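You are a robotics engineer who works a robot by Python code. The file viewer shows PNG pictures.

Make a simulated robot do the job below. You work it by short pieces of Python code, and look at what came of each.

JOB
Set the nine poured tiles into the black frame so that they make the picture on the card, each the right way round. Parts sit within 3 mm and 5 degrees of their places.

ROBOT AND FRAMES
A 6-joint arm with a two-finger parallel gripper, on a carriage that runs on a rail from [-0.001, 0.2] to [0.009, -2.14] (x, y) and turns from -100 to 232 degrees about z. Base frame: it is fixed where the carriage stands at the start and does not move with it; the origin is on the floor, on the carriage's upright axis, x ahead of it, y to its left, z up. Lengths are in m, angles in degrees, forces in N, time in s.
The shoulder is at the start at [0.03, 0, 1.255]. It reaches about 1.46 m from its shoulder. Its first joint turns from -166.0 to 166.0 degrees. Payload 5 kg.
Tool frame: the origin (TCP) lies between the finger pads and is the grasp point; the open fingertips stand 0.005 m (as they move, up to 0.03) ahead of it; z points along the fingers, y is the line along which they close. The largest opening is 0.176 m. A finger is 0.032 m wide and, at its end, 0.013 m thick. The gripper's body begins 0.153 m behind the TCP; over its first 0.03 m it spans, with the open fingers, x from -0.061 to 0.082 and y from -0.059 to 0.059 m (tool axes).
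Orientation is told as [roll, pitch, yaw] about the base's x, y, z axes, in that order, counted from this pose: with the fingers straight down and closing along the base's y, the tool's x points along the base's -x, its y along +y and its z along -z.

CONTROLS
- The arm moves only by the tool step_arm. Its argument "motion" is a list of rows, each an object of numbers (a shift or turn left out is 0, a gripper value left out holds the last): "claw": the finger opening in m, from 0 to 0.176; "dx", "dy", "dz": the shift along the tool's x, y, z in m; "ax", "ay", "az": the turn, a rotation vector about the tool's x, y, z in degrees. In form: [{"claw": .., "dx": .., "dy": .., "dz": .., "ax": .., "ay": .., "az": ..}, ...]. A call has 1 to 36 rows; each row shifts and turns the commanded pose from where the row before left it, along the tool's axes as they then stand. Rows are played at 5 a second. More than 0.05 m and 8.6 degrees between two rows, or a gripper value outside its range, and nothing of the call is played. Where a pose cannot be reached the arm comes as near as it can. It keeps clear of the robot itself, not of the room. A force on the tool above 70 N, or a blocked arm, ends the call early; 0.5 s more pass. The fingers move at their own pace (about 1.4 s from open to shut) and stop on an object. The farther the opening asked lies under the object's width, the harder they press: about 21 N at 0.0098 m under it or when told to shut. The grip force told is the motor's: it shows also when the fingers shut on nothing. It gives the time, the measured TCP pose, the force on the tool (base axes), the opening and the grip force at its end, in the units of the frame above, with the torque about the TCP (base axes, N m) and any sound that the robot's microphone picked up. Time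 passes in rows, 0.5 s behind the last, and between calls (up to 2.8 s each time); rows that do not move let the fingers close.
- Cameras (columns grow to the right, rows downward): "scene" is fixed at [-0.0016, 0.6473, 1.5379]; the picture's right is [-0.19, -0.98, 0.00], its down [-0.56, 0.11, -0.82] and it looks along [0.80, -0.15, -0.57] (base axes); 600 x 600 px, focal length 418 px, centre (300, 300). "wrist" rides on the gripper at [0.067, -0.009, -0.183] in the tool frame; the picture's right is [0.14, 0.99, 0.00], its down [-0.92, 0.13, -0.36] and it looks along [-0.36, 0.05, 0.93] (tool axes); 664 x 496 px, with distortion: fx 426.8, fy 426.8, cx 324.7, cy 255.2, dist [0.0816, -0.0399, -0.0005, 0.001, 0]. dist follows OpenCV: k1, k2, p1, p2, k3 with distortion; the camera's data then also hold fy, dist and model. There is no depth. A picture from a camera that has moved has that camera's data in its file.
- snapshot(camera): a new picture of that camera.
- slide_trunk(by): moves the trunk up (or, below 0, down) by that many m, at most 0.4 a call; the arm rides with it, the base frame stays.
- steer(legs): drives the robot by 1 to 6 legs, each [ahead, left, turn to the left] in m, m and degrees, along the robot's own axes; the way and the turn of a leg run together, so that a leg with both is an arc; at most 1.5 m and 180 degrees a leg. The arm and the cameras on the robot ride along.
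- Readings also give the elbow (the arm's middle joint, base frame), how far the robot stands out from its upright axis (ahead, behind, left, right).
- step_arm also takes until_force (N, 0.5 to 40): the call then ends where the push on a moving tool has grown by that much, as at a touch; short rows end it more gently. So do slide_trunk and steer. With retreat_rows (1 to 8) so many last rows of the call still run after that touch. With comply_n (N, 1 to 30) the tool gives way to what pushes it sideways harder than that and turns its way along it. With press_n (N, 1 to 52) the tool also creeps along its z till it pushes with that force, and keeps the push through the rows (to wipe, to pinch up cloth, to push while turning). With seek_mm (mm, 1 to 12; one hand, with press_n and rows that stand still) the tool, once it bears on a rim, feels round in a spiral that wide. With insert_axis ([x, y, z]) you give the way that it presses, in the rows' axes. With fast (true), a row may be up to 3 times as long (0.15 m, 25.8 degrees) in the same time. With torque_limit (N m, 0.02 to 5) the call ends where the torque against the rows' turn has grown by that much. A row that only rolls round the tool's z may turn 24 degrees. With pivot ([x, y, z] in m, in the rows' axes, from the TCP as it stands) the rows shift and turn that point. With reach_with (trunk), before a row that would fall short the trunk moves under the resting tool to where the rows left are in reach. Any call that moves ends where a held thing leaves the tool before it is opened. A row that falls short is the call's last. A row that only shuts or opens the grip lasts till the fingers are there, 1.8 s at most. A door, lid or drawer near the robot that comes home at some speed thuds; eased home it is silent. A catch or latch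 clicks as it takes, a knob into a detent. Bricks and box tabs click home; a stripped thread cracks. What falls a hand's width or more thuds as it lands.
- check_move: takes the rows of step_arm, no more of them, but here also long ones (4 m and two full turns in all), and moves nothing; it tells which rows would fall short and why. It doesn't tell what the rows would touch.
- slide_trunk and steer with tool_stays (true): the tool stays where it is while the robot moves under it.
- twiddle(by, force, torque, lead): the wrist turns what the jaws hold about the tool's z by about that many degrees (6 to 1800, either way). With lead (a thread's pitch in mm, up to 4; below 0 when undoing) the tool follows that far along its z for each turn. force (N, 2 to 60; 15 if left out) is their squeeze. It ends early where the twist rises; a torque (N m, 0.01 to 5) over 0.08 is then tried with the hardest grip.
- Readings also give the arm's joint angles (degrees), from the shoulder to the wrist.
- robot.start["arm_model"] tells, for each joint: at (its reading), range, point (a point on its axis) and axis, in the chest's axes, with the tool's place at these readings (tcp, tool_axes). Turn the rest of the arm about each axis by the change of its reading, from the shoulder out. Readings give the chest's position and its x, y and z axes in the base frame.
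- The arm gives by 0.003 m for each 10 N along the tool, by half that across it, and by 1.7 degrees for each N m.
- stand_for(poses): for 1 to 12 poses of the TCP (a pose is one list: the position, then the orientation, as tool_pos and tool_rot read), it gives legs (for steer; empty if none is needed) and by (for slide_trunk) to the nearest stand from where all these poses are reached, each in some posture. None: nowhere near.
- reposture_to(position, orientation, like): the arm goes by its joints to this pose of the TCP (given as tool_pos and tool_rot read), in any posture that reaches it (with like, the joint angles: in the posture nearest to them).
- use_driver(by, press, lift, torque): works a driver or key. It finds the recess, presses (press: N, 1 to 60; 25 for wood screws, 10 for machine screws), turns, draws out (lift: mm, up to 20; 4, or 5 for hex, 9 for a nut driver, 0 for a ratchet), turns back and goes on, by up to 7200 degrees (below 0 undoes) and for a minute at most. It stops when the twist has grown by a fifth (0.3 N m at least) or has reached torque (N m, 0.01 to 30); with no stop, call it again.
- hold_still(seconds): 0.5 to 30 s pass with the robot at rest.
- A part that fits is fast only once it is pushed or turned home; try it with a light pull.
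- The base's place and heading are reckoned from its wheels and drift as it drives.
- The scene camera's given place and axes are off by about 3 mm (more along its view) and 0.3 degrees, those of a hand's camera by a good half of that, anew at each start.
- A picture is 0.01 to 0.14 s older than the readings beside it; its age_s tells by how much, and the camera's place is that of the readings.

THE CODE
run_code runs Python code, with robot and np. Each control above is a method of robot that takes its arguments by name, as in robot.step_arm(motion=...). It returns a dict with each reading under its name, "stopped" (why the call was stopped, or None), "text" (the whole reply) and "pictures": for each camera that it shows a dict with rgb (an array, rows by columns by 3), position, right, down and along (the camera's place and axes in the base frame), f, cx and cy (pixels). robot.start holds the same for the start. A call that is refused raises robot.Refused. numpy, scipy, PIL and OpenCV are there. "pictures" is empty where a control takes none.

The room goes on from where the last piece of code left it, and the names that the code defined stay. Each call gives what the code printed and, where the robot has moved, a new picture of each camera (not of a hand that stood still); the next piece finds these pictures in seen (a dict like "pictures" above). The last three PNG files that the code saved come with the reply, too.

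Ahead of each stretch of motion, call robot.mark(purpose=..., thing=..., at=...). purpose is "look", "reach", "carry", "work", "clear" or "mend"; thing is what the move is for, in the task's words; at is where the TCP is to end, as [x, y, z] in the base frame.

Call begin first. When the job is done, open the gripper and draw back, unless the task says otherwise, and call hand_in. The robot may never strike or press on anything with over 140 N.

Request:
begin()

```text
The code runs in /workdir/runs/start0.
clock: 0.0
tool_pos: [0.6851, -0.0085, 1.1131]
tool_rot: [0.0, 0.0, 0.0]
ft_force: [0.6, 0.1, -0.3]
torque: [0.01, -0.01, 0.01]
opening: 0.1761
finger_force: 0.1
joint angles: [0.7, 28.3, 0.0, 116.6, 0.0, 35.1, -0.7]
elbow: [0.3767, -0.0024, 1.8071]
trunk travel left (down, up): [-0.222, 0.128]
robot x, y, heading: [-0.001, 0.0013, -0.1]
stands out: [0.746, 0.247, 0.43, 2.371]
chest position: [0.0001, -0.0011, 1.2551]
chest axes: [[1.0, 0.0, 0.0], [0.0, 1.0, 0.0], [0.0, 0.0, 1.0]]
at 0 s; pictures: scene, wrist
```

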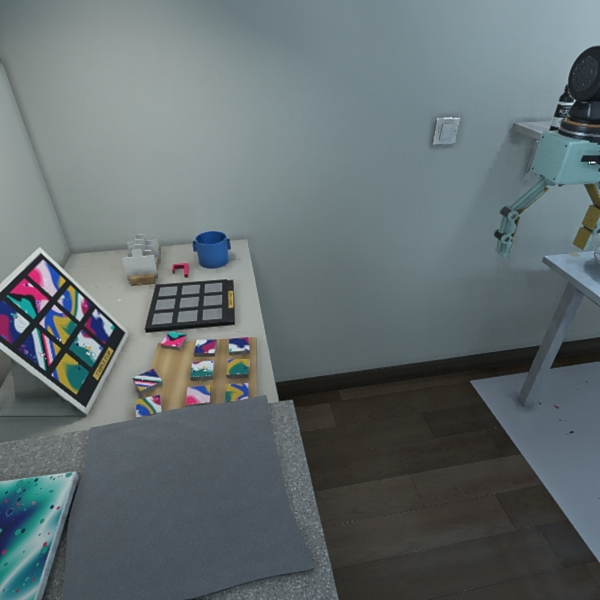

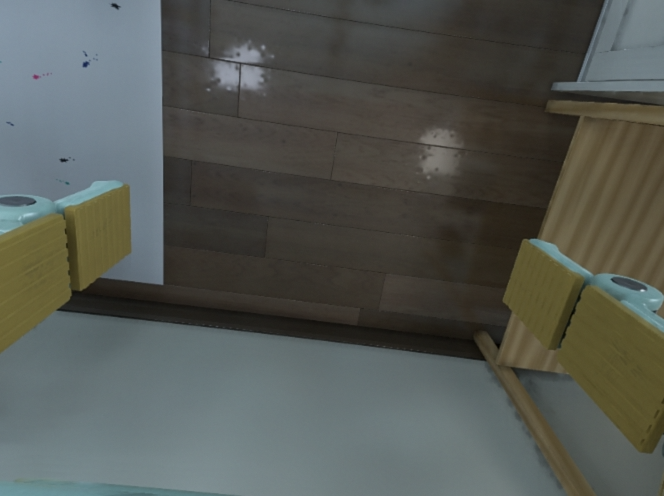

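```python
from PIL import Image
import cv2, os
S=robot.start
for k,v in S.items():
    if k!='pictures': print(k,v)
for c,p in S['pictures'].items():
    print(c,{k:v for k,v in p.items() if k!='rgb'})
sc=S['pictures']['scene']
im=Image.fromarray(sc['rgb'])
im.save('scene0.png')
im.crop((0,220,300,440)).resize((1500,1100),Image.LANCZOS).save('a.png')
im.crop((0,240,140,420)).resize((980,1260),Image.BICUBIC).save('b.png')
im.crop((120,270,270,420)).resize((1200,1200),Image.BICUBIC).save('c.png')
print(os.getcwd(),os.listdir('.'))
```

```text
stopped None
text clock: 0.0
tool_pos: [0.6851, -0.0085, 1.1131]
tool_rot: [0.0, 0.0, 0.0]
ft_force: [0.6, 0.1, -0.3]
torque: [0.01, -0.01, 0.01]
opening: 0.1761
finger_force: 0.1
joint angles: [0.7, 28.3, 0.0, 116.6, 0.0, 35.1, -0.7]
elbow: [0.3767, -0.0024, 1.8071]
trunk travel left (down, up): [-0.222, 0.128]
robot x, y, heading: [-0.001, 0.0013, -0.1]
stands out: [0.746, 0.247, 0.43, 2.371]
chest position: [0.0001, -0.0011, 1.2551]
chest axes: [[1.0, 0.0, 0.0], [0.0, 1.0, 0.0], [0.0, 0.0, 1.0]]
clock 0.0
tool_pos [0.6851, -0.0085, 1.1131]
tool_rot [0.0, 0.0, 0.0]
ft_force [0.6, 0.1, -0.3]
torque [0.01, -0.01, 0.01]
opening 0.1761
finger_force 0.1
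joint angles [0.7, 28.3, 0.0, 116.6, 0.0, 35.1, -0.7]
elbow [0.3767, -0.0024, 1.8071]
trunk travel left (down, up) [-0.222, 0.128]
robot x, y, heading [-0.001, 0.0013, -0.1]
stands out [0.746, 0.247, 0.43, 2.371]
chest position [0.0001, -0.0011, 1.2551]
chest axes [[1.0, 0.0, 0.0], [0.0, 1.0, 0.0], [0.0, 0.0, 1.0]]
arm_model {'at': [0.74, 28.29, 0.0, 116.62, -0.01, 35.09, -0.74], 'range': [[-164.0, 164.0], [-84.0, 118.0], [0.0, 0.0], [2.0, 147.0], [-164.0, 164.0], [-115.0, 115.0], [-172.0, 172.0]], 'point': [[0.03, 0.0, -0.178], [0.03, 0.0, 0.0], [0.1224, -0.0012, 0.1716], [0.3775, -0.0045, 0.5507], [0.5008, -0.0061, 0.4534], [0.6847, -0.0084, 0.1916], [0.6847, -0.0085, 0.1216]], 'axis': [[0.0, 0.0, -1.0], [0.0129, 0.9999, 0.0], [0.0, 0.0, 0.0], [0.0129, 0.9999, 0.0], [0.5748, -0.0074, -0.8183], [0.0128, 0.9999, -0.0001], [-0.0001, -0.0001, -1.0]], 'slides': [False, False, False, False, False, False, False], 'tcp': [0.6847, -0.0085, -0.1414], 'tool_axes': [[-1.0, -0.0001, 0.0001], [-0.0001, 1.0, -0.0001], [-0.0001, -0.0001, -1.0]]}
scene {'position': array([-0.0016,  0.6473,  1.5379]), 'right': array([-0.189, -0.982,  0.   ]), 'down': array([-0.5628,  0.1083, -0.8194]), 'along': array([ 0.8047, -0.1549, -0.5732]), 'f': 418.5, 'cx': 300.0, 'cy': 300.0, 'age_s': 0.096}
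wrist {'position': array([ 0.6183, -0.0184,  1.2988]), 'right': array([-1.368e-01,  9.906e-01, -2.000e-04]), 'down': array([0.9237, 0.1275, 0.3613]), 'along': array([ 0.358 ,  0.0492, -0.9324]), 'f': 426.8, 'cx': 324.7, 'cy': 255.2, 'fy': 426.8, 'dist': array([ 0.0816, -0.0399, -0.0005,  0.001 ,  0.    ]), 'model': 'radial', 'age_s': 0.105}
/workdir/runs/start0 ['now.json', '.link', '.new', 'a.png', '.mark', 'c.png', '.shown', 'scene0.png', 'printed.txt', 'pics', 'b.png']
at 0 s; pictures: a.png, b.png, c.png
```

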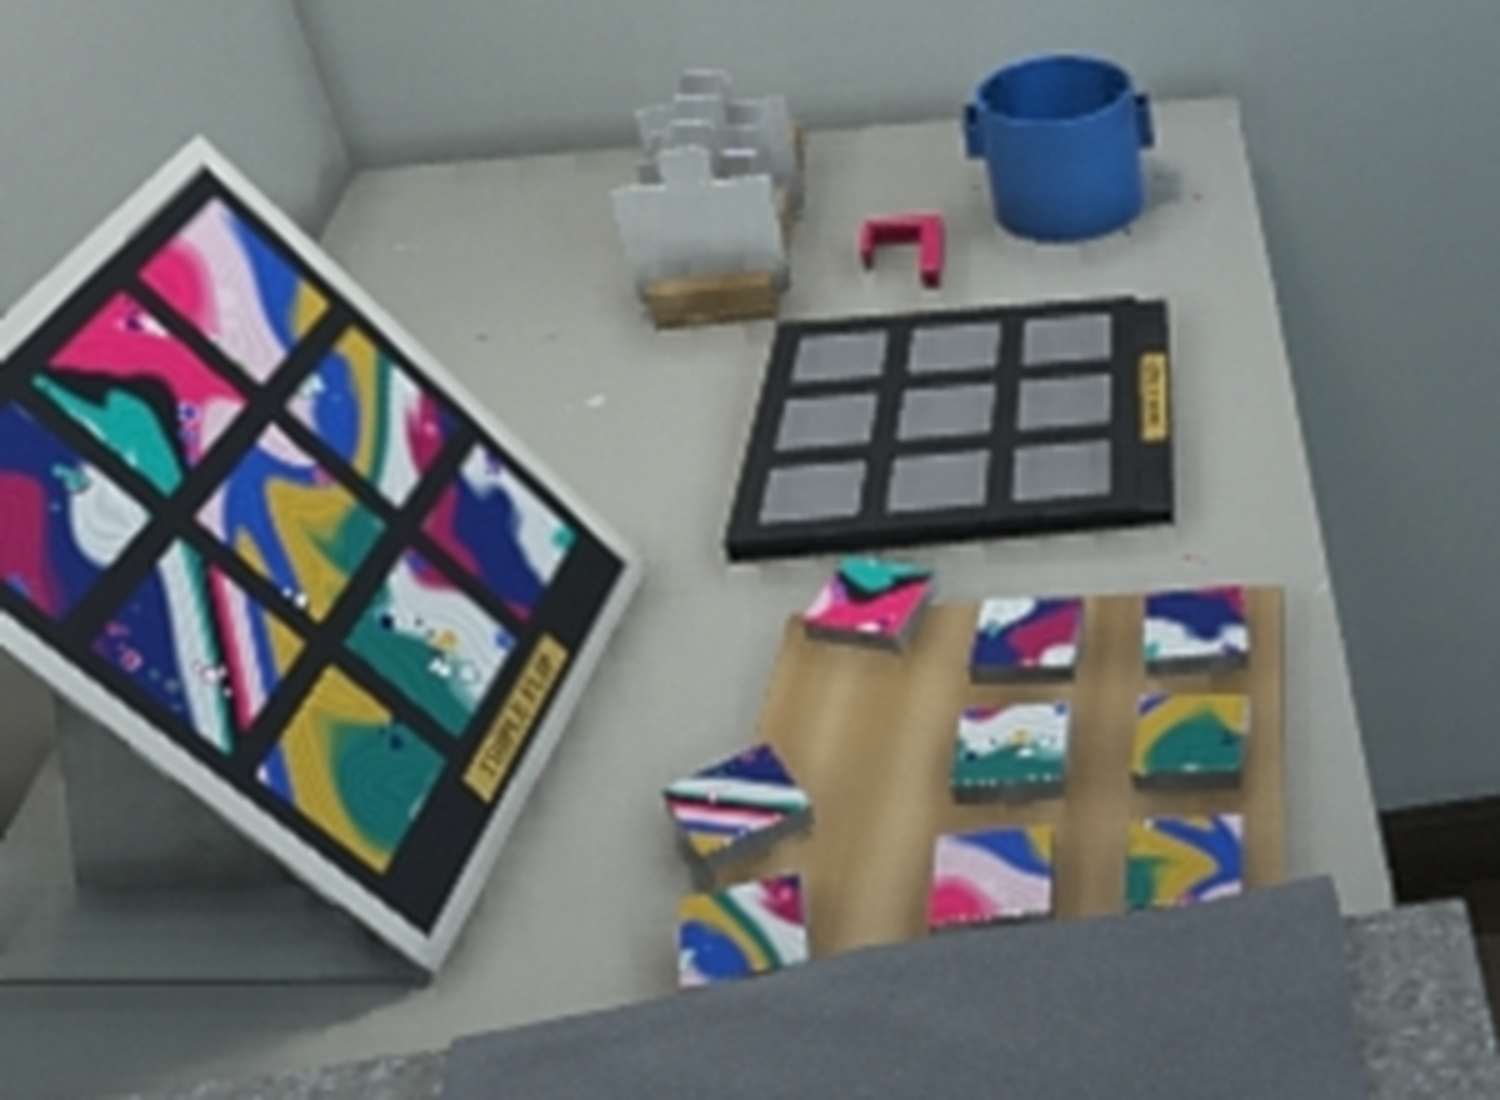

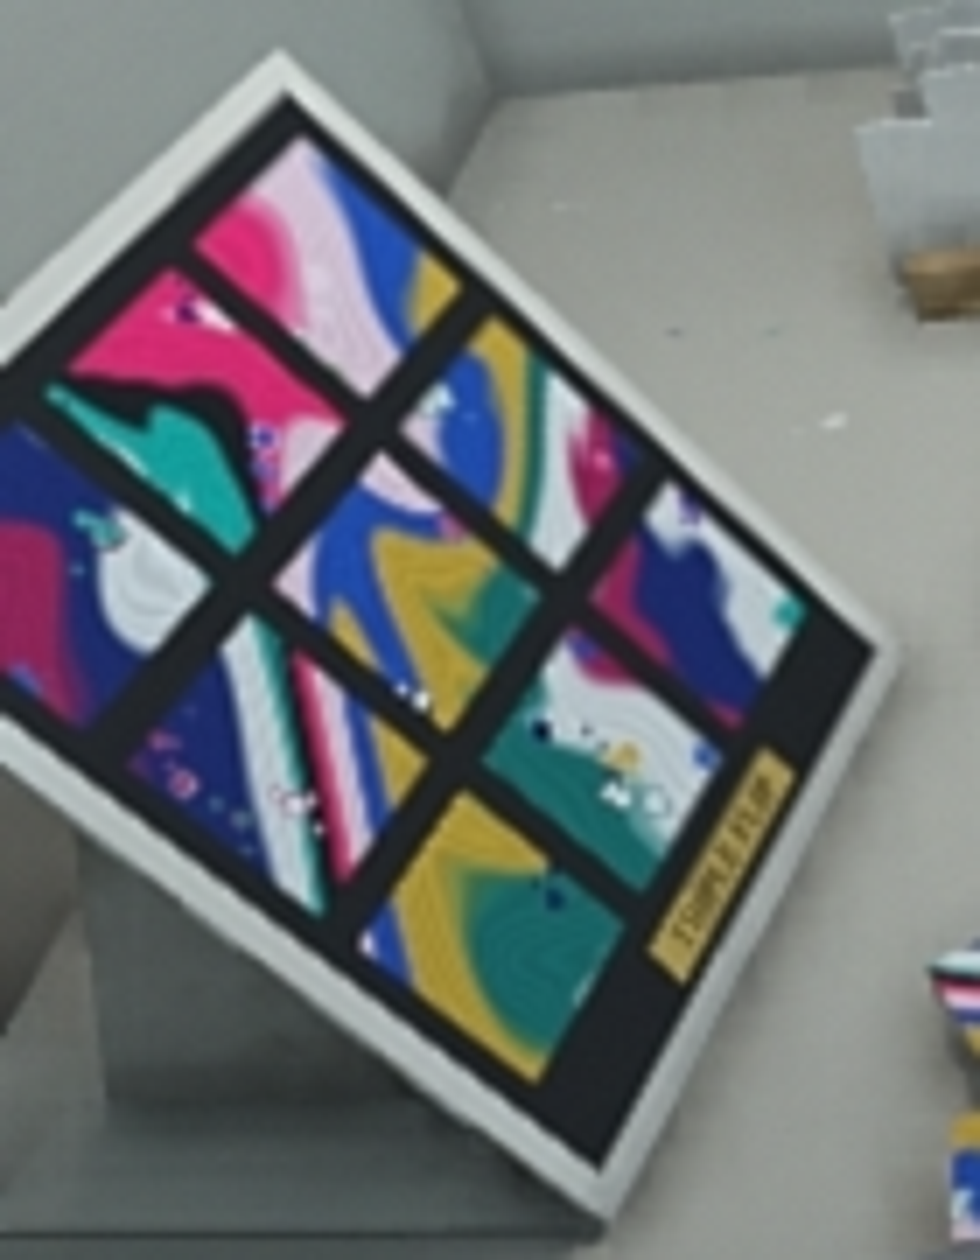

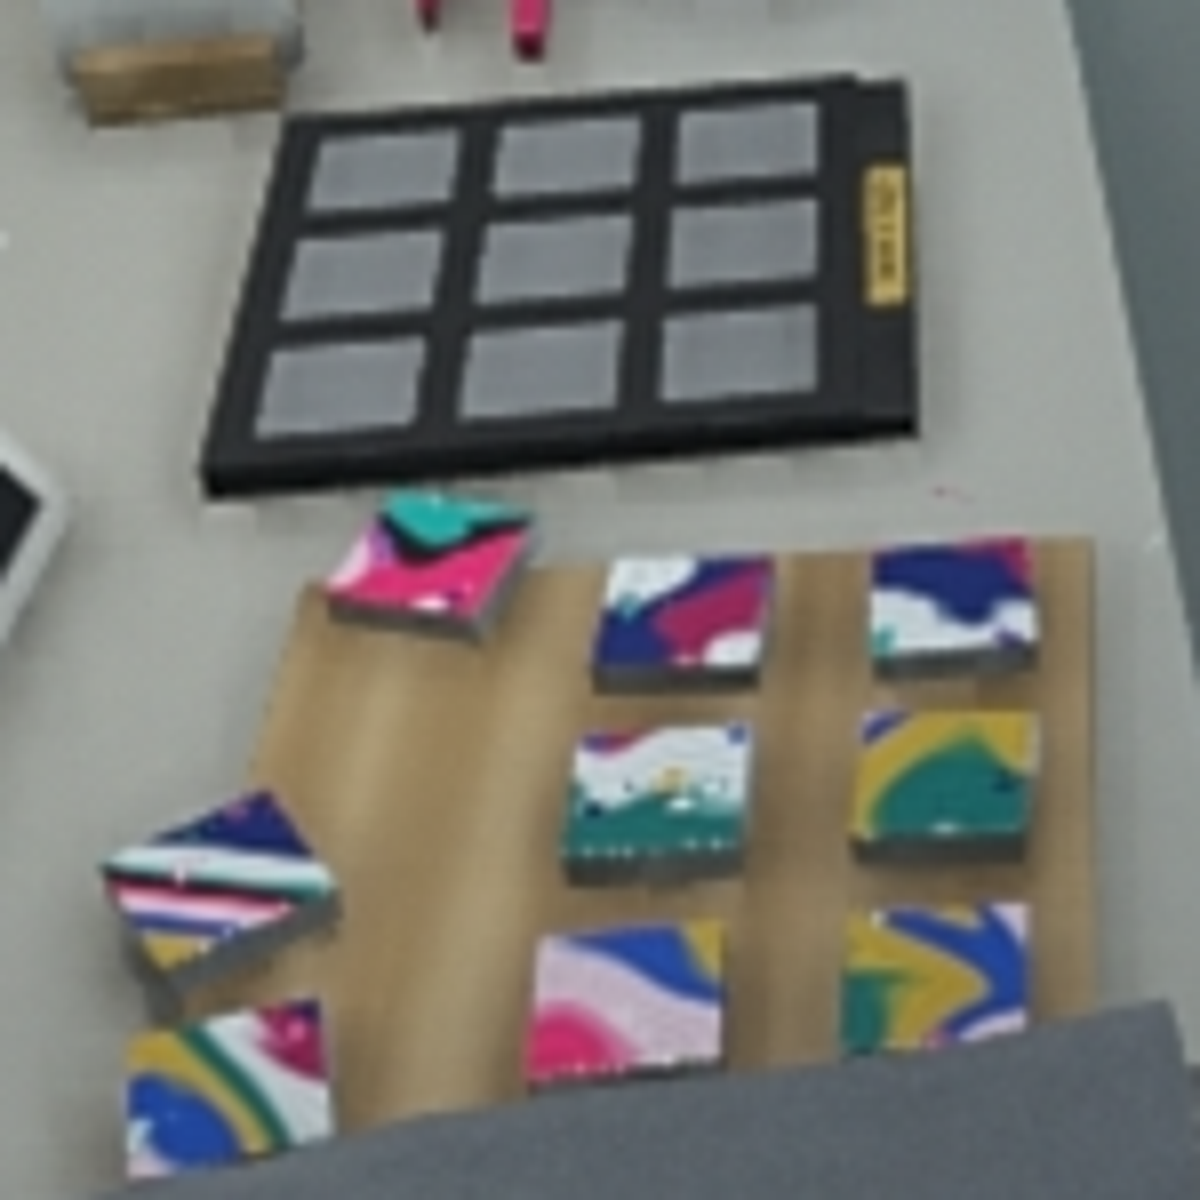

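```python
from scipy.spatial.transform import Rotation as Rot
np.set_printoptions(precision=4,suppress=True,linewidth=160)
def Kof(p): return np.array([[p['f'],0,p['cx']],[0,p.get('fy',p['f']),p['cy']],[0,0,1.]])
def Rof(p): 
    M=np.stack([p['right'],p['down'],p['along']],1); U,_,V=np.linalg.svd(M); return U@V
def rays(p,uv):
    uv=np.array(uv,float).reshape(-1,1,2)
    n=cv2.undistortPoints(uv,Kof(p),np.array(p.get('dist',np.zeros(5)),float)).reshape(-1,2)
    d=np.c_[n,np.ones(len(n))]@Rof(p).T
    return d/np.linalg.norm(d,axis=1,keepdims=True)
def onz(p,uv,z):
    d=rays(p,uv); o=np.array(p['position'])
    return o+d*((z-o[2])/d[:,2])[:,None]
def proj(p,P):
    P=np.array(P,float).reshape(-1,3)
    Q=(P-p['position'])@Rof(p)
    x=Q[:,0]/Q[:,2]; y=Q[:,1]/Q[:,2]
    k1,k2,p1,p2,k3=p.get('dist',np.zeros(5))
    r2=x*x+y*y; s=1+k1*r2+k2*r2*r2+k3*r2**3
    xd=x*s+2*p1*x*y+p2*(r2+2*x*x); yd=y*s+p1*(r2+2*y*y)+2*p2*x*y
    return np.c_[p['f']*xd+p['cx'],p.get('fy',p['f'])*yd+p['cy']]
w0=S['pictures']['wrist']
print('legs',onz(w0,[(478,335),(548,105),(553,86),(163,284),(300,322),(300,340)],0))
print('scene floor',onz(sc,[(470,381),(280,398),(400,383)],0))
for z in (0.7,0.75,0.8,0.85,0.9):
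    print(z,'table corner',onz(sc,[(247.5,239.5),(279,401),(71,253)],z)[:,:2].ravel())
    print('   frame',onz(sc,[(156,284.5),(233,280),(234.5,322.5),(145,328.5)],z+.01)[:,:2].ravel())
    print('   tile',onz(sc,[(192,361.3),(214.3,360),(213,375.5),(190.3,377.3)],z+.02)[:,:2].ravel())
for z in (0.85,0.9,0.95,1.0,1.05):
    print(z,'counter',onz(sc,[(293,400),(338,599),(0,442)],z)[:,:2].ravel())
# average several scene pictures
ims=[robot.snapshot(camera='scene')['pictures']['scene']['rgb'].astype(float) for i in range(6)]
sc_avg=np.mean(ims,0)
print(np.std(ims,0).mean())
```

```text
legs [[ 1.3386  0.6177  0.    ]
 [ 0.5836  0.6087  0.    ]
 [ 0.5348  0.6055  0.    ]
 [ 1.2919 -0.4673  0.    ]
 [ 1.3747 -0.0007  0.    ]
 [ 1.4464  0.0077  0.    ]]
scene floor [[ 1.2992 -0.4725  0.    ]
 [ 1.3692  0.4813  0.    ]
 [ 1.3528 -0.1221  0.    ]]
0.7 table corner [1.6748 0.56   0.7356 0.5609 1.6899 1.2921]
   frame [1.3566 0.9203 1.3345 0.6429 1.0768 0.6535 1.0992 0.9319]
   tile [0.9081 0.7823 0.9016 0.7204 0.8406 0.7253 0.8453 0.7856]
0.75 table corner [1.5748 0.5652 0.6917 0.5661 1.589  1.2537]
   frame [1.2746 0.9038 1.2538 0.6432 1.0117 0.6531 1.0328 0.9147]
   tile [0.8525 0.774  0.8464 0.7159 0.7891 0.7206 0.7936 0.7772]
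0.8 table corner [1.4747 0.5705 0.6477 0.5712 1.488  1.2152]
   frame [1.1926 0.8873 1.1731 0.6434 0.9466 0.6528 0.9663 0.8975]
   tile [0.7969 0.7658 0.7912 0.7115 0.7376 0.7158 0.7418 0.7687]
0.85 table corner [1.3747 0.5757 0.6037 0.5764 1.3871 1.1767]
   frame [1.1106 0.8708 1.0925 0.6437 0.8814 0.6524 0.8998 0.8803]
   tile [0.7413 0.7575 0.736  0.707  0.6861 0.711  0.69   0.7603]
0.9 table corner [1.2747 0.5809 0.5597 0.5815 1.2861 1.1382]
   frame [1.0285 0.8543 1.0118 0.644  0.8163 0.652  0.8333 0.8631]
   tile [0.6857 0.7493 0.6807 0.7025 0.6347 0.7063 0.6382 0.7518]
0.85 counter [0.6008 0.5466 0.2272 0.5484 0.6038 1.1207]
0.9 counter [0.557  0.5539 0.2106 0.5555 0.5598 1.0863]
0.95 counter [0.5132 0.5612 0.194  0.5627 0.5158 1.0519]
1.0 counter [0.4694 0.5686 0.1773 0.5699 0.4718 1.0175]
1.05 counter [0.4256 0.5759 0.1607 0.5771 0.4278 0.9831]
0.6743611998724895
at 0 s; pictures: none, as the robot has not moved
```

```python
from scipy.optimize import least_squares
from scipy.spatial.transform import Slerp
AM=S['arm_model']; R0=np.diag([-1.,1,-1])
def rpy2R(r): return Rot.from_euler('xyz',r,degrees=True).as_matrix()@R0
def R2rpy(R): return Rot.from_matrix(R@R0.T).as_euler('xyz',degrees=True)
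def fk(q,chest):
    T=np.eye(4); pts=[]
    for i in range(7):
        a=np.array(AM['axis'][i]); p=np.array(AM['point'][i])
        pts.append(T[:3,:3]@p+T[:3,3]+chest)
        if np.linalg.norm(a)<.5: continue
        R=Rot.from_rotvec(a/np.linalg.norm(a)*np.radians(q[i]-AM['at'][i])).as_matrix()
        M=np.eye(4); M[:3,:3]=R; M[:3,3]=p-R@p; T=T@M
    return T[:3,:3]@np.array(AM['tcp'])+T[:3,3]+chest, T[:3,:3]@np.array(AM['tool_axes']).T, np.array(pts)
def ik(P,R,q0,chest):
    idx=[0,1,3,4,5,6]
    def f(x):
        q=np.zeros(7); q[idx]=x; p,r,_=fk(q,chest)
        return np.r_[(p-P)*1000,Rot.from_matrix(r@R.T).as_rotvec()*300]
    s=least_squares(f,np.array(q0)[idx]); q=np.zeros(7); q[idx]=s.x
    return q,np.linalg.norm(s.fun)
def Rtool(yaw,tilt=0,heading=0):
    # yaw about z, then lean so that fingers point toward 'heading' by tilt
    ax=np.array([np.sin(np.radians(heading)),-np.cos(np.radians(heading)),0])
    return Rot.from_rotvec(ax*np.radians(tilt)).as_matrix()@rpy2R([0,0,yaw])
print(Rtool(0,20,0)[:,2])
pk=np.array([(385,168),(568,155),(748,141),(362,274),(554,258),(742,243),(341,387),(541,369),(738,351)])/8+[120,270]
PK=onz(sc,pk-0.5,0.858); print(PK)
tl=np.array([(432,555),(683,610),(952,597),(220,880),(658,790),(945,773),(228,1085),(628,1000),(935,980)])/8+[120,270]
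print(onz(sc,tl-0.5,0.865))
for P in PK[[0,4,6]]:
    print(P,robot.stand_for(poses=[list(P+[0,0,.03])+[0,0,0]])['text'])
ch=np.array([0,0.2,1.255])
for P in PK:
    out=[]
    for t in (0,5,10,15,20,25,30):
        R=Rtool(0,t,0); q,e=ik(P-R[:,2]*0.028+[0,0,.005],R,[-30,60,60,0,0,60,30],ch)
        out.append((t,round(q[3]),round(e)))
    print(P,out)
```

```text
[ 0.342   0.     -0.9397]
[[1.0739 0.8352 0.858 ]
 [1.07   0.7696 0.858 ]
 [1.0671 0.7043 0.858 ]
 [1.0065 0.8387 0.858 ]
 [1.0037 0.773  0.858 ]
 [1.0005 0.7078 0.858 ]
 [0.9407 0.841  0.858 ]
 [0.9383 0.7757 0.858 ]
 [0.936  0.7104 0.858 ]]
[[0.8374 0.8048 0.865 ]
 [0.7965 0.7287 0.865 ]
 [0.7871 0.6482 0.865 ]
 [0.7064 0.8548 0.865 ]
 [0.7193 0.7361 0.865 ]
 [0.7108 0.6555 0.865 ]
 [0.6306 0.8451 0.865 ]
 [0.6406 0.744  0.865 ]
 [0.6323 0.6636 0.865 ]]
[1.0739 0.8352 0.858 ] legs: None
by: None
[1.0037 0.773  0.858 ] legs: None
by: None
[0.9407 0.841  0.858 ] legs: None
by: None
[1.0739 0.8352 0.858 ] [(0, 9, 66), (5, 9, 48), (10, 9, 31), (15, 9, 14), (20, -1, 0), (25, -16, 0), (30, -25, 0)]
[1.07   0.7696 0.858 ] [(0, 9, 42), (5, 9, 24), (10, 9, 5), (15, -12, 0), (20, -23, 0), (25, -31, 0), (30, -37, 0)]
[1.0671 0.7043 0.858 ] [(0, 9, 20), (5, 9, 1), (10, -16, 0), (15, -26, 0), (20, -34, 0), (25, -41, 0), (30, -46, 0)]
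[1.0065 0.8387 0.858 ] [(0, 9, 29), (5, 9, 12), (10, -5, 0), (15, -19, 0), (20, -28, 0), (25, -34, 0), (30, -40, 0)]
[1.0037 0.773  0.858 ] [(0, 9, 4), (5, -13, 0), (10, -24, 0), (15, -33, 0), (20, -39, 0), (25, -45, 0), (30, -50, 0)]
[1.0005 0.7078 0.858 ] [(0, -17, 0), (5, -27, 0), (10, -35, 0), (15, -42, 0), (20, -48, 0), (25, -53, 0), (30, -58, 0)]
[0.9407 0.841  0.858 ] [(0, -6, 0), (5, -20, 0), (10, -29, 0), (15, -36, 0), (20, -42, 0), (25, -47, 0), (30, -51, 0)]
[0.9383 0.7757 0.858 ] [(0, -25, 0), (5, -33, 0), (10, -40, 0), (15, -46, 0), (20, -51, 0), (25, -56, 0), (30, -60, 0)]
[0.936  0.7104 0.858 ] [(0, -36, 0), (5, -43, 0), (10, -49, 0), (15, -54, 0), (20, -59, 0), (25, -63, 0), (30, -67, 0)]
at 0 s; pictures: scene, wrist
```

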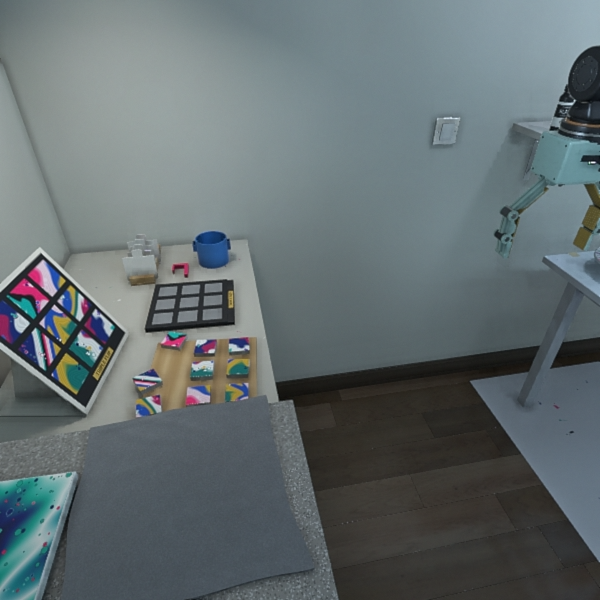

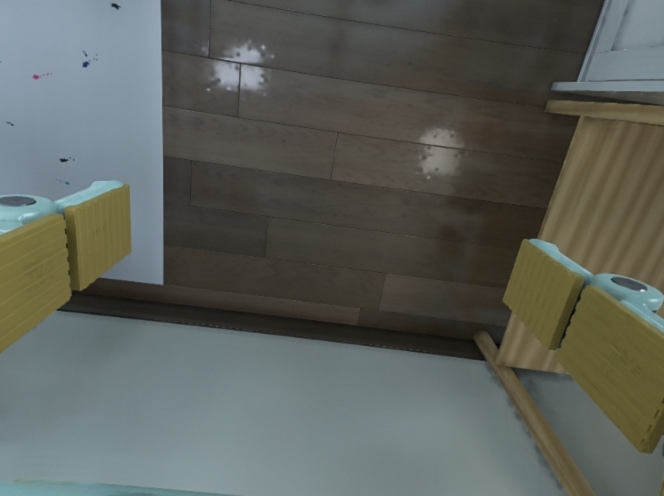

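```python
def sf(P,R): 
    r=robot.stand_for(poses=[[float(v) for v in list(P)+list(R2rpy(R))]]); return r['legs'],r['by']
for P in [(0.63,0.66,0.89),(0.79,0.65,0.89),(0.84,0.8,0.89),(0.936,0.71,0.89),(0.938,0.776,0.89)]:
    print(P,sf(P,Rtool(0)))
for i in (0,1,3,4):
  for t in (10,20,25,30,35,40):
    R=Rtool(0,t,0); print(i,t,sf(PK[i]-R[:,2]*0.028+[0,0,.005],R))
```

```text
(0.63, 0.66, 0.89) ([], 0.0)
(0.79, 0.65, 0.89) ([[-0.0008, 0.196, 0.0]], 0.0)
(0.84, 0.8, 0.89) ([[-0.0008, 0.196, 0.0]], 0.0)
(0.936, 0.71, 0.89) ([[-0.0008, 0.196, 0.0]], 0.0)
(0.938, 0.776, 0.89) (None, None)
0 10 (None, None)
0 20 (None, None)
0 25 (None, None)
0 30 (None, None)
0 35 ([[-0.0008, 0.196, 0.0]], 0.0)
0 40 ([[-0.0008, 0.196, 0.0]], 0.0)
1 10 (None, None)
1 20 (None, None)
1 25 ([[-0.0008, 0.196, 0.0]], 0.0)
1 30 ([[-0.0008, 0.196, 0.0]], 0.0)
1 35 ([[-0.0008, 0.196, 0.0]], 0.0)
1 40 ([[-0.0008, 0.196, 0.0]], 0.0)
3 10 (None, None)
3 20 ([[-0.0008, 0.196, 0.0], [0.0, 0.0, 15.0]], 0.0)
3 25 ([[-0.0008, 0.196, 0.0]], 0.0)
3 30 ([[-0.0008, 0.196, 0.0]], 0.0)
3 35 ([[-0.0008, 0.196, 0.0]], 0.0)
3 40 ([[-0.0008, 0.196, 0.0]], 0.0)
4 10 (None, None)
4 20 ([[-0.0008, 0.196, 0.0]], 0.0)
4 25 ([[-0.0008, 0.196, 0.0]], 0.0)
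4 30 ([[-0.0008, 0.196, 0.0]], 0.0)
4 35 ([[-0.0008, 0.196, 0.0]], 0.0)
4 40 ([[-0.0008, 0.196, 0.0]], 0.0)
at 0 s; pictures: scene, wrist
```

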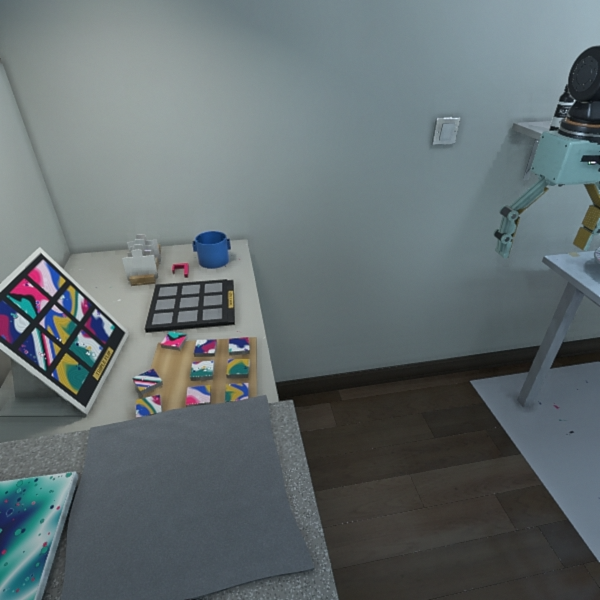

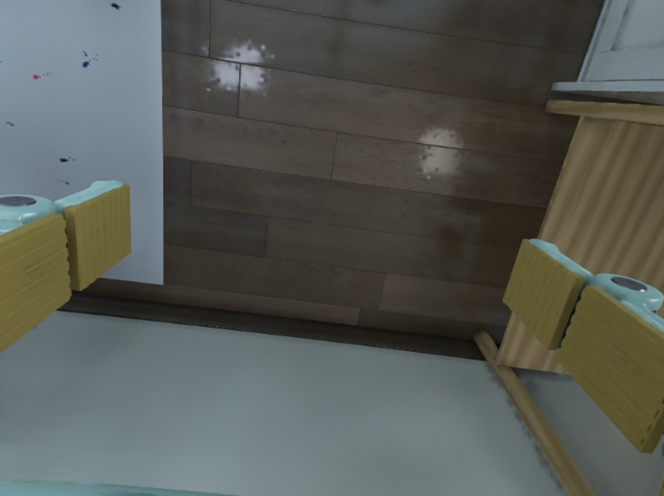

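```python
for x in (1.09,1.11,1.12,1.13,1.14,1.15,1.16):
    r=robot.check_move(motion=[{'dz':0.22},{'dx':-(x-0.6851)}])
    print(x,r['text'])
print({k:v for k,v in r.items() if k!='pictures'})
```

```text
1.09 every row is in reach
1.11 every row is in reach
1.12 every row is in reach
1.13 every row is in reach
1.14 every row is in reach
1.15 every row is in reach
1.16 would fall short: row 2 (row 2: the arm is stretched; short by 0.006 m and 0.0 degrees; no clear posture reaches the last pose from here; it does with the tool turned by [0.0, -15.0, 0.0] degrees about the base axes; with reach_with the robot looks for a place from which the rows are in reach)
{'stopped': None, 'text': 'would fall short: row 2 (row 2: the arm is stretched; short by 0.006 m and 0.0 degrees; no clear posture reaches the last pose from here; it does with the tool turned by [0.0, -15.0, 0.0] degrees about the base axes; with reach_with the robot looks for a place from which the rows are in reach)', 'would fall short': 'row 2 (row 2: the arm is stretched; short by 0.006 m and 0.0 degrees; no clear posture reaches the last pose from here; it does with the tool turned by [0.0, -15.0, 0.0] degrees about the base axes; with reach_with the robot looks for a place from which the rows are in reach)'}
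at 0 s; pictures: scene, wrist
```

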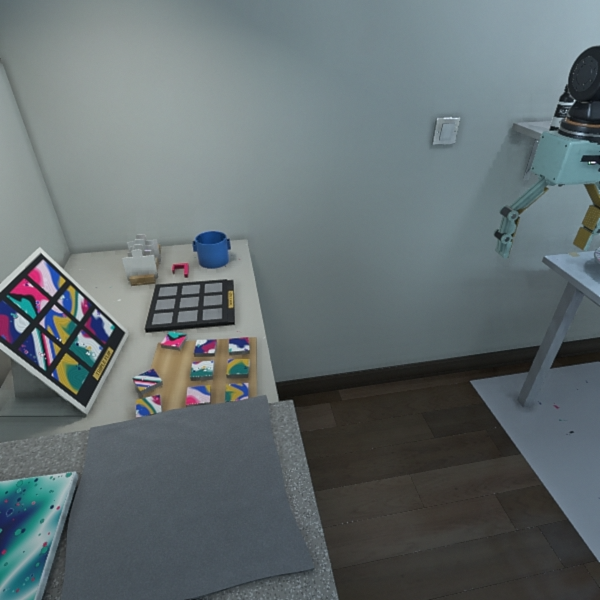

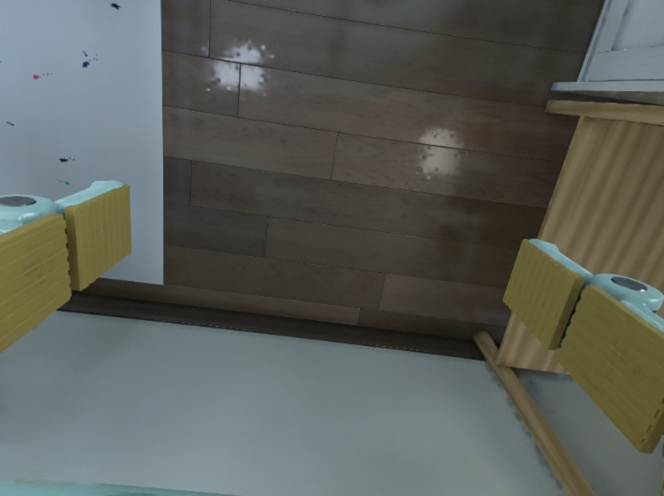

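```python
import pickle
ST={'r':S}; VIEWS=[]
def cur(): r=ST['r']; return np.array(r['tool_pos'],float),rpy2R(r['tool_rot'])
def show(r):
    print('t',r['clock'],'pos',r['tool_pos'],'rot',r['tool_rot'],'F',r['ft_force'],'tq',r['torque'],'open',r['opening'],'grip',r['finger_force'],'q',r['joint angles'],'stop',r['stopped'],{k:v for k,v in r.items() if 'sound' in k or 'heard' in k})
def rows_from(P,R,poses):
    rows=[]
    for (p,r,c) in poses:
        d=R.T@(p-P); a=Rot.from_matrix(R.T@r).as_rotvec(degrees=True)
        row=dict(dx=float(d[0]),dy=float(d[1]),dz=float(d[2]),ax=float(a[0]),ay=float(a[1]),az=float(a[2]))
        if c is not None: row['claw']=float(c)
        rows.append(row); P,R=p,r
    return rows
def line(P,R,P1,R1,n,c0=None,c1=None,ease=True):
    sl=Slerp([0,1],Rot.from_matrix([R,R1])); out=[]
    for i in range(1,n+1):
        t=i/n; s=(0.5*t+0.5*(3*t*t-2*t**3)) if ease else t
        c=None if c1 is None else (c1 if c0 is None else c0+(c1-c0)*t)
        out.append((P+(np.array(P1)-P)*s,sl(min(s,1)).as_matrix(),c))
    return out
def play(poses,start=None,**kw):
    P,R=start if start is not None else cur()
    r=robot.step_arm(motion=rows_from(P,R,poses),**kw); ST['r']=r; ST['cmd']=(poses[-1][0],poses[-1][1]); show(r)
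    p,rr=cur(); print('  err mm',(p-poses[-1][0])*1000,'deg',Rot.from_matrix(rr@poses[-1][1].T).as_rotvec(degrees=True))
    return r
def look(name,n=3):
    ps=[robot.snapshot(camera='wrist')['pictures']['wrist'] for i in range(n)]
    p=dict(ps[-1]); p['rgb']=np.clip(np.mean([q['rgb'].astype(float) for q in ps],0)+.5,0,255).astype(np.uint8)
    p['name']=name; p['tool']=cur(); p['opening']=ST['r']['opening']; p['q']=ST['r']['joint angles']; p['chest']=ST['r']['chest position']
    VIEWS.append(p); pickle.dump(VIEWS,open('views.pkl','wb')); return p
def big(p,fn,box=None,s=2):
    im=Image.fromarray(p['rgb'])
    if box: im=im.crop(box)
    im.resize((int(im.width*s),int(im.height*s)),Image.BICUBIC).save(fn)
robot.mark(purpose='reach',thing='centre tile (gold, blue, green)',at=[0.632,0.664,0.885])
r=robot.steer(legs=[[-0.0008,0.196,0.0]]); ST['r']=r; print(r['text'])
P,R=cur()
r=play(line(P,R,[0.645,0.56,1.085],Rtool(0),10))
v=look('in1'); big(v,'a.png')
```

```text
clock: 1.8
tool_pos: [0.6835, 0.187, 1.1138]
tool_rot: [-0.1, 0.0, 0.1]
ft_force: [0.3, -0.2, 0.3]
torque: [-0.04, 0.01, 0.02]
opening: 0.1761
finger_force: 0.0
joint angles: [0.7, 28.3, 0.0, 116.6, -0.1, 35.1, -0.7]
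elbow: [0.377, 0.191, 1.806]
trunk travel left (down, up): [-0.222, 0.128]
robot x, y, heading: [-0.0012, 0.1954, 0.1]
stands out: [0.746, 0.247, 0.4, 2.565]
chest position: [-0.0016, 0.1934, 1.2539]
chest axes: [[1.0, 0.0002, 0.0001], [-0.0002, 1.0, -0.0001], [-0.0001, 0.0001, 1.0]]
t 5.0 pos [0.6464, 0.5583, 1.0853] rot [0.0, 0.0, 0.0] F [-0.4, 0.0, 0.0] tq [0.06, 0.04, -0.02] open 0.1761 grip 0.1 q [-30.5, 33.9, 0.0, 109.4, 0.0, 36.7, 30.4] stop None {}
  err mm [ 1.4 -1.7  0.3] deg [0. 0. 0.]
at 5 s; pictures: scene, wrist, a.png
```

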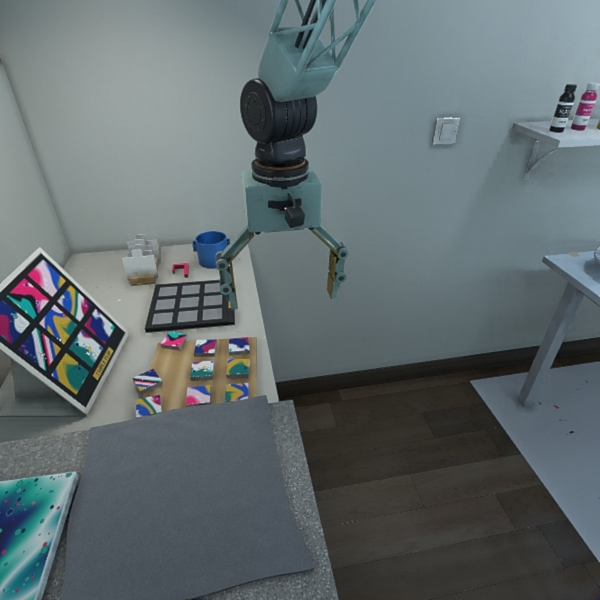

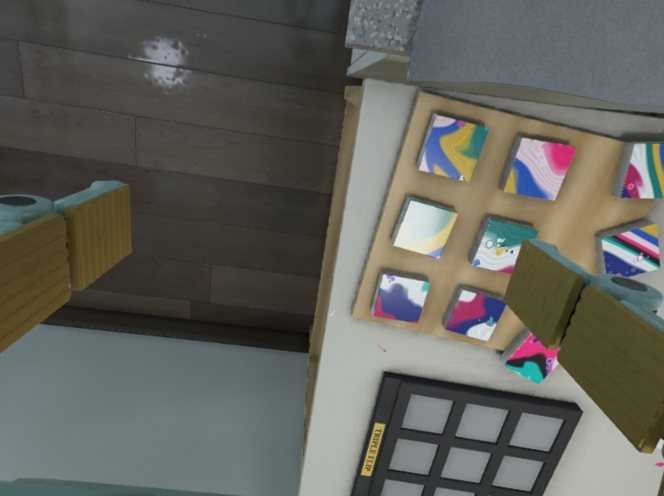

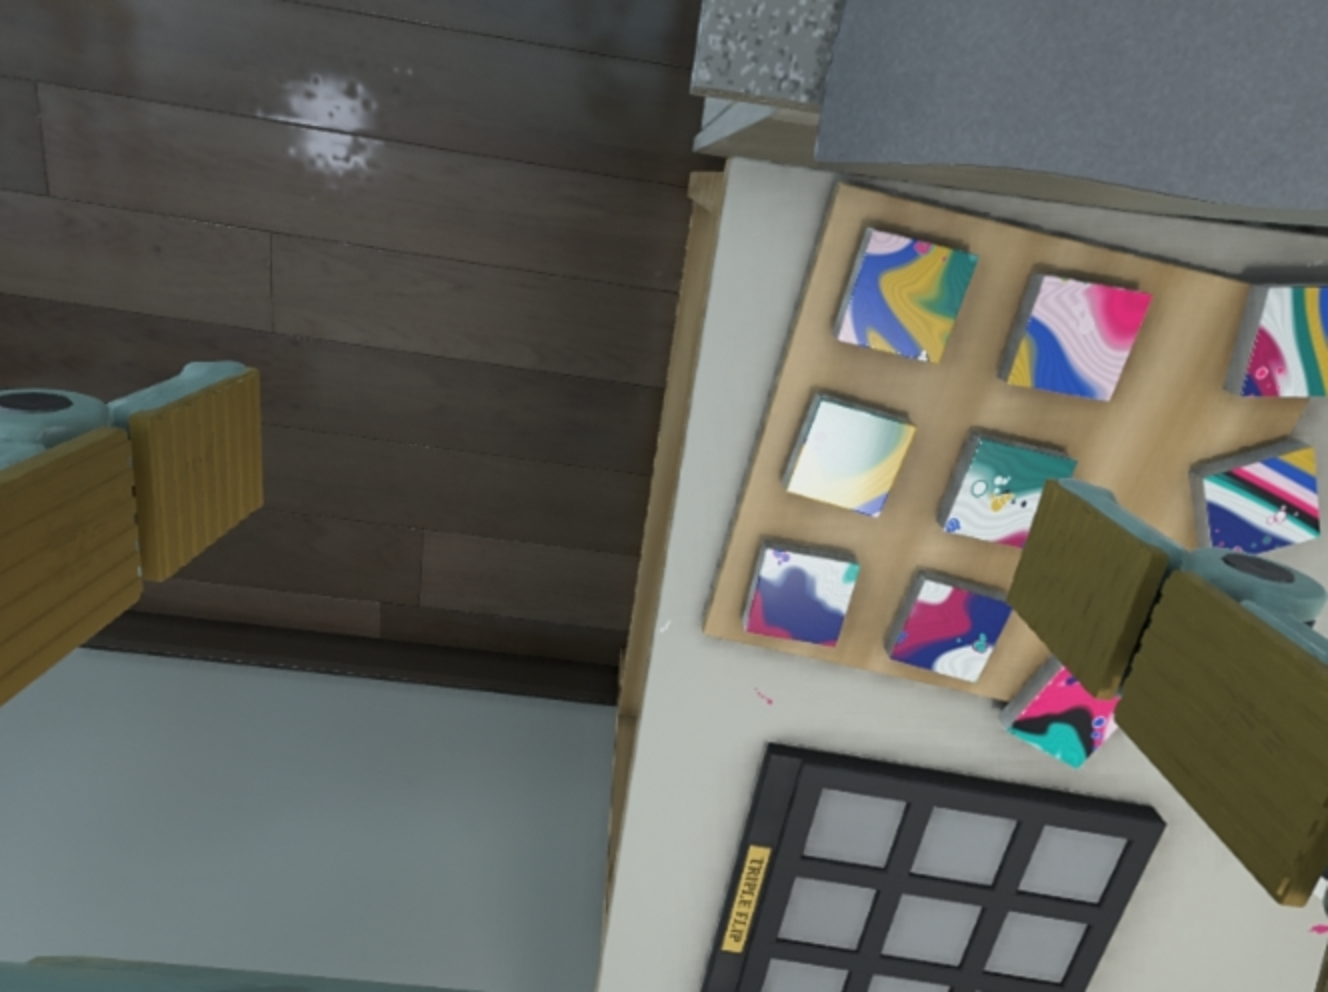

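```python
sc=dict(sc); sc['rgb']=np.clip(sc_avg+.5,0,255).astype(np.uint8); sc['name']='scene'
def tri(obs):
    A=np.zeros((3,3)); b=np.zeros(3)
    for p,uv in obs:
        d=rays(p,[uv])[0]; M=np.eye(3)-np.outer(d,d); A+=M; b+=M@p['position']
    X=np.linalg.solve(A,b)
    return X,[np.round(proj(p,X)[0]-uv,1) for p,uv in obs]
v1=VIEWS[0]
print({k:x for k,x in v1.items() if k!='rgb'})
C=lambda x,y:(x/8+120-.5,y/8+270-.5)
W=lambda x,y:(x/2-.5,y/2-.5)
for n,a,b in [('T11 far-front',C(1028,903),W(840,342)),('T02 far-front',C(725,920),W(1008,383)),('T02 far-back',C(542,936),W(1112,401)),('T22',C(1030,538),W(748,631)),('T22b',C(873,546),W(837,646)),('T01',C(533,513),W(1008,734)),('T01b',C(390,487),W(1080,768)),('T10',C(338,888),W(1204,477)),('T12',C(320,998),W(1240,396)),('board',C(1093,537),W(704,632)),('frame',C(200,468),W(1166,824)),('frame2',C(916,420),W(769,745)),('label',C(904,303),W(750,846)),('counter',(293,400),W(691,90)),('paper',(266,395),W(816,160))]:
    print(n,tri([(sc,a),(v1,b)]))
big(v1,'a.png',(340,70,664,400),4)
big(v1,'b.png',(340,340,600,496),5)
```

```text
{'position': array([0.5791, 0.5494, 1.2691]), 'right': array([-0.1379,  0.9904, -0.0003]), 'down': array([0.9231, 0.1286, 0.3626]), 'along': array([ 0.3591,  0.0498, -0.9319]), 'f': 426.8, 'cx': 324.7, 'cy': 255.2, 'fy': 426.8, 'dist': array([ 0.0816, -0.0399, -0.0005,  0.001 ,  0.    ]), 'model': 'radial', 'age_s': 0.113, 'name': 'in1', 'tool': (array([0.6464, 0.5583, 1.0853]), array([[-1.,  0.,  0.],
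       [ 0.,  1.,  0.],
       [ 0.,  0., -1.]])), 'opening': 0.1761, 'q': [-30.5, 33.9, 0.0, 109.4, 0.0, 36.7, 30.4], 'chest': [-0.0015, 0.1939, 1.2539]}
T11 far-front (array([0.6341, 0.6392, 0.8883]), [array([-1.1, -0.3]), array([-2.4, -1.2])])
T02 far-front (array([0.6423, 0.7171, 0.8891]), [array([-0.7, -0.3]), array([-1.6, -1. ])])
T02 far-back (array([0.6441, 0.7636, 0.8906]), [array([-0.6, -0.3]), array([-1.4, -0.9])])
T22 (array([0.7808, 0.625 , 0.8908]), [array([-0.8, -0.3]), array([-1.7, -1.1])])
T22b (array([0.7815, 0.6705, 0.8942]), [array([-0.4, -0.2]), array([-0.9, -0.7])])
T01 (array([0.8227, 0.7707, 0.889 ]), [array([-0.2, -0.2]), array([-0.5, -0.6])])
T01b (array([0.836 , 0.8118, 0.8934]), [array([0.3, 0.3]), array([0.7, 0.7])])
T10 (array([0.6734, 0.8172, 0.8889]), [array([-0.4, -0.3]), array([-1. , -0.7])])
T12 (array([0.6354, 0.8191, 0.8879]), [array([-0.4, -0.3]), array([-1.1, -0.7])])
board (array([0.791 , 0.6054, 0.8794]), [array([-0.6, -0.2]), array([-1.3, -0.8])])
frame (array([0.87  , 0.8734, 0.8841]), [array([0., 0.]), array([0.1, 0.1])])
frame2 (array([0.8537, 0.6527, 0.8825]), [array([0.3, 0.1]), array([0.6, 0.5])])
label (array([0.9231, 0.6538, 0.88  ]), [array([-0.2, -0.1]), array([-0.4, -0.4])])
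counter (array([0.548 , 0.5579, 0.9108]), [array([-1.2, -0. ]), array([-3. , -1.1])])
paper (array([0.5651, 0.6081, 0.9173]), [array([-1.1, -0.2]), array([-2.7, -1.2])])
at 5 s; pictures: a.png, b.png
```

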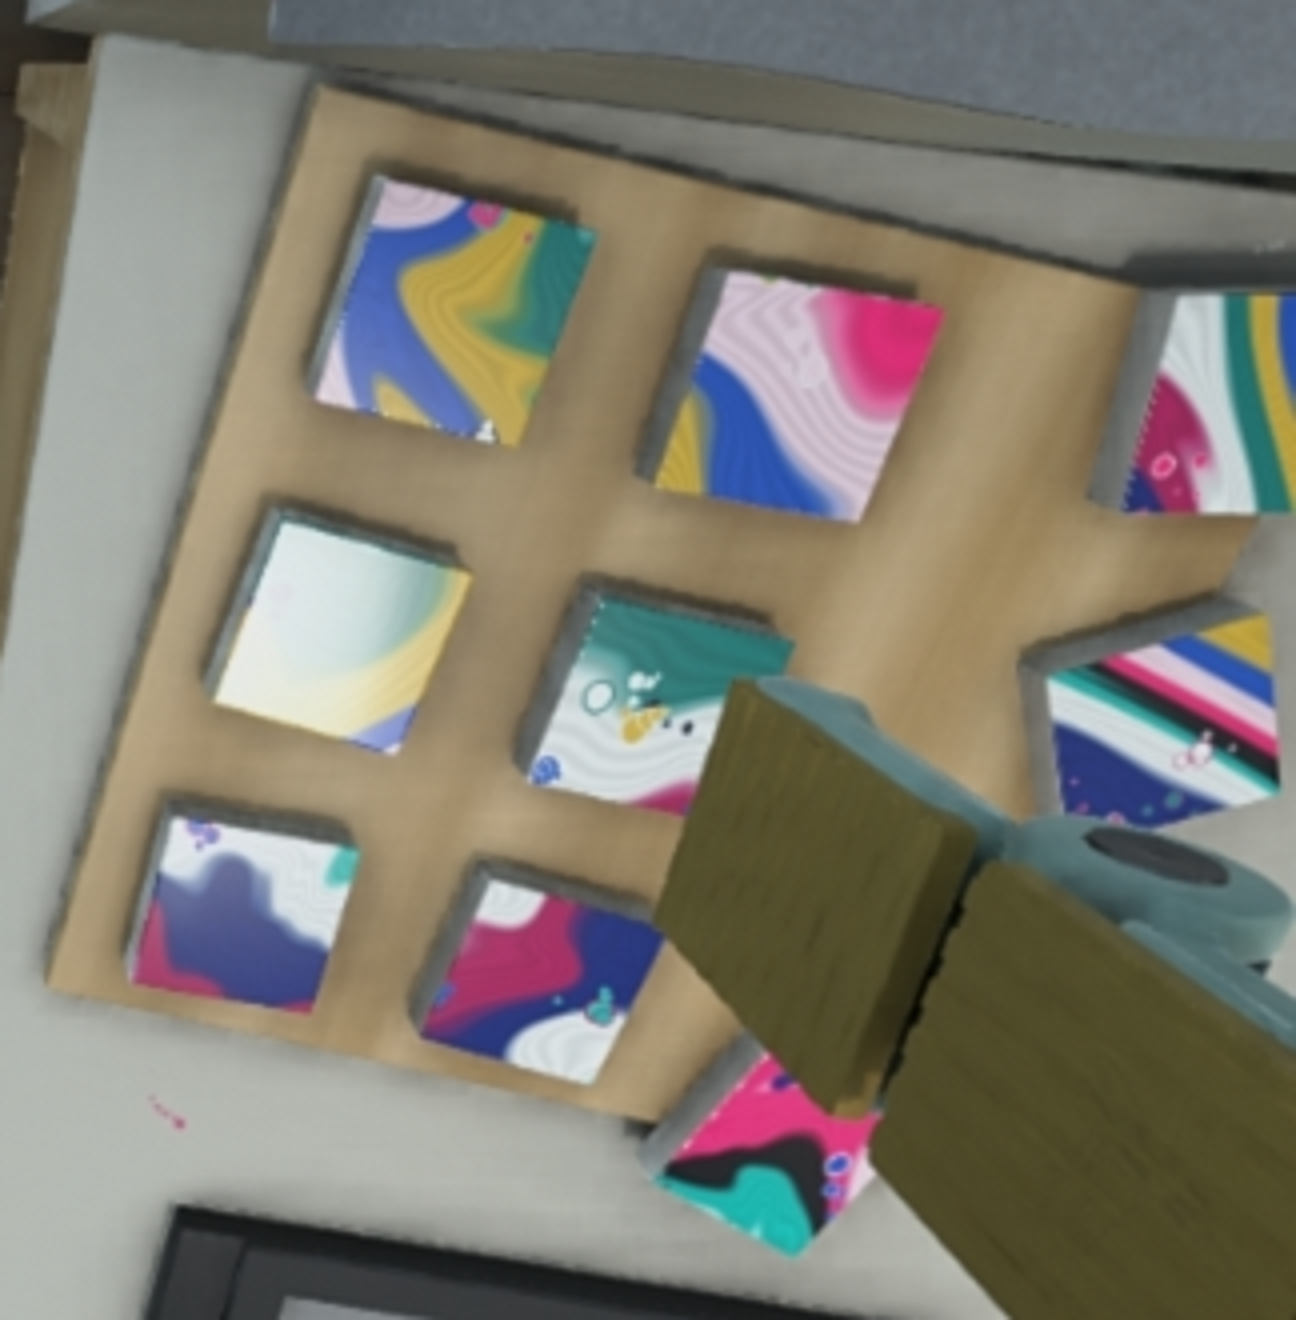

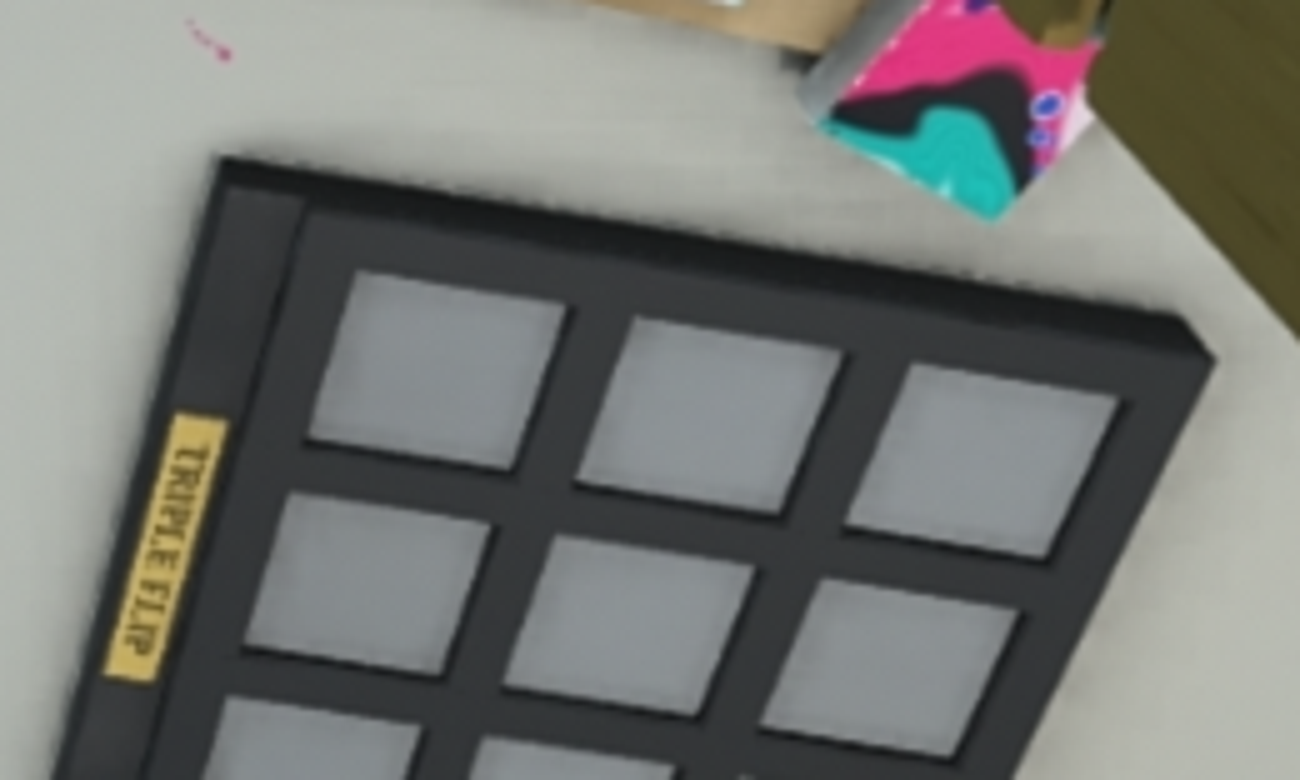

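```python
A4=lambda x,y:(x/4+340-.5,y/4+70-.5)
c=onz(v1,[A4(385,176),A4(598,232),A4(517,447),A4(314,398)],0.889); print(c,c.mean(0),np.linalg.norm(c-np.roll(c,1,0),axis=1))
e=(c[1]-c[0])+(c[2]-c[3]); e2=(c[3]-c[0])+(c[2]-c[1]); yaw=(np.degrees(np.arctan2(-e[0],e[1]))+np.degrees(np.arctan2(e2[1],e2[0])))/2; print(yaw)
P,R=cur()
r=play(line(P,R,[c.mean(0)[0],c.mean(0)[1],0.965],Rtool(yaw),7,0.176,0.066))
v2=look('h11'); big(v2,'a.png')
print({k:x for k,x in v2.items() if k!='rgb'})
```

```text
[[0.5869 0.6441 0.889 ]
 [0.5922 0.6908 0.889 ]
 [0.6384 0.6863 0.889 ]
 [0.6337 0.6398 0.889 ]] [0.6128 0.6652 0.889 ] [0.047  0.047  0.0464 0.0468]
-5.771281918677786
t 6.8 pos [0.6128, 0.6646, 0.9662] rot [-0.1, 0.0, -5.6] F [-0.4, 0.0, 0.1] tq [0.01, -0.06, 0.0] open 0.0656 grip 0.1 q [-39.0, 44.2, 0.0, 107.1, -0.4, 28.8, 44.9] stop None {}
  err mm [ 0.0169 -0.6356  1.2   ] deg [-0.0995  0.0099  0.1713]
{'position': array([0.5448, 0.6629, 1.1494]), 'right': array([-0.0404,  0.9992, -0.0042]), 'down': array([0.931 , 0.0391, 0.363 ]), 'along': array([ 0.3629,  0.0107, -0.9318]), 'f': 426.8, 'cx': 324.7, 'cy': 255.2, 'fy': 426.8, 'dist': array([ 0.0816, -0.0399, -0.0005,  0.001 ,  0.    ]), 'model': 'radial', 'age_s': 0.118, 'name': 'h11', 'tool': (array([0.6128, 0.6646, 0.9662]), array([[-0.9952,  0.0976, -0.0002],
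       [ 0.0976,  0.9952, -0.0017],
       [ 0.    , -0.0017, -1.    ]])), 'opening': 0.0656, 'q': [-39.0, 44.2, 0.0, 107.1, -0.4, 28.8, 44.9], 'chest': [-0.0015, 0.1939, 1.2539]}
at 7 s; pictures: scene, wrist, a.png
```

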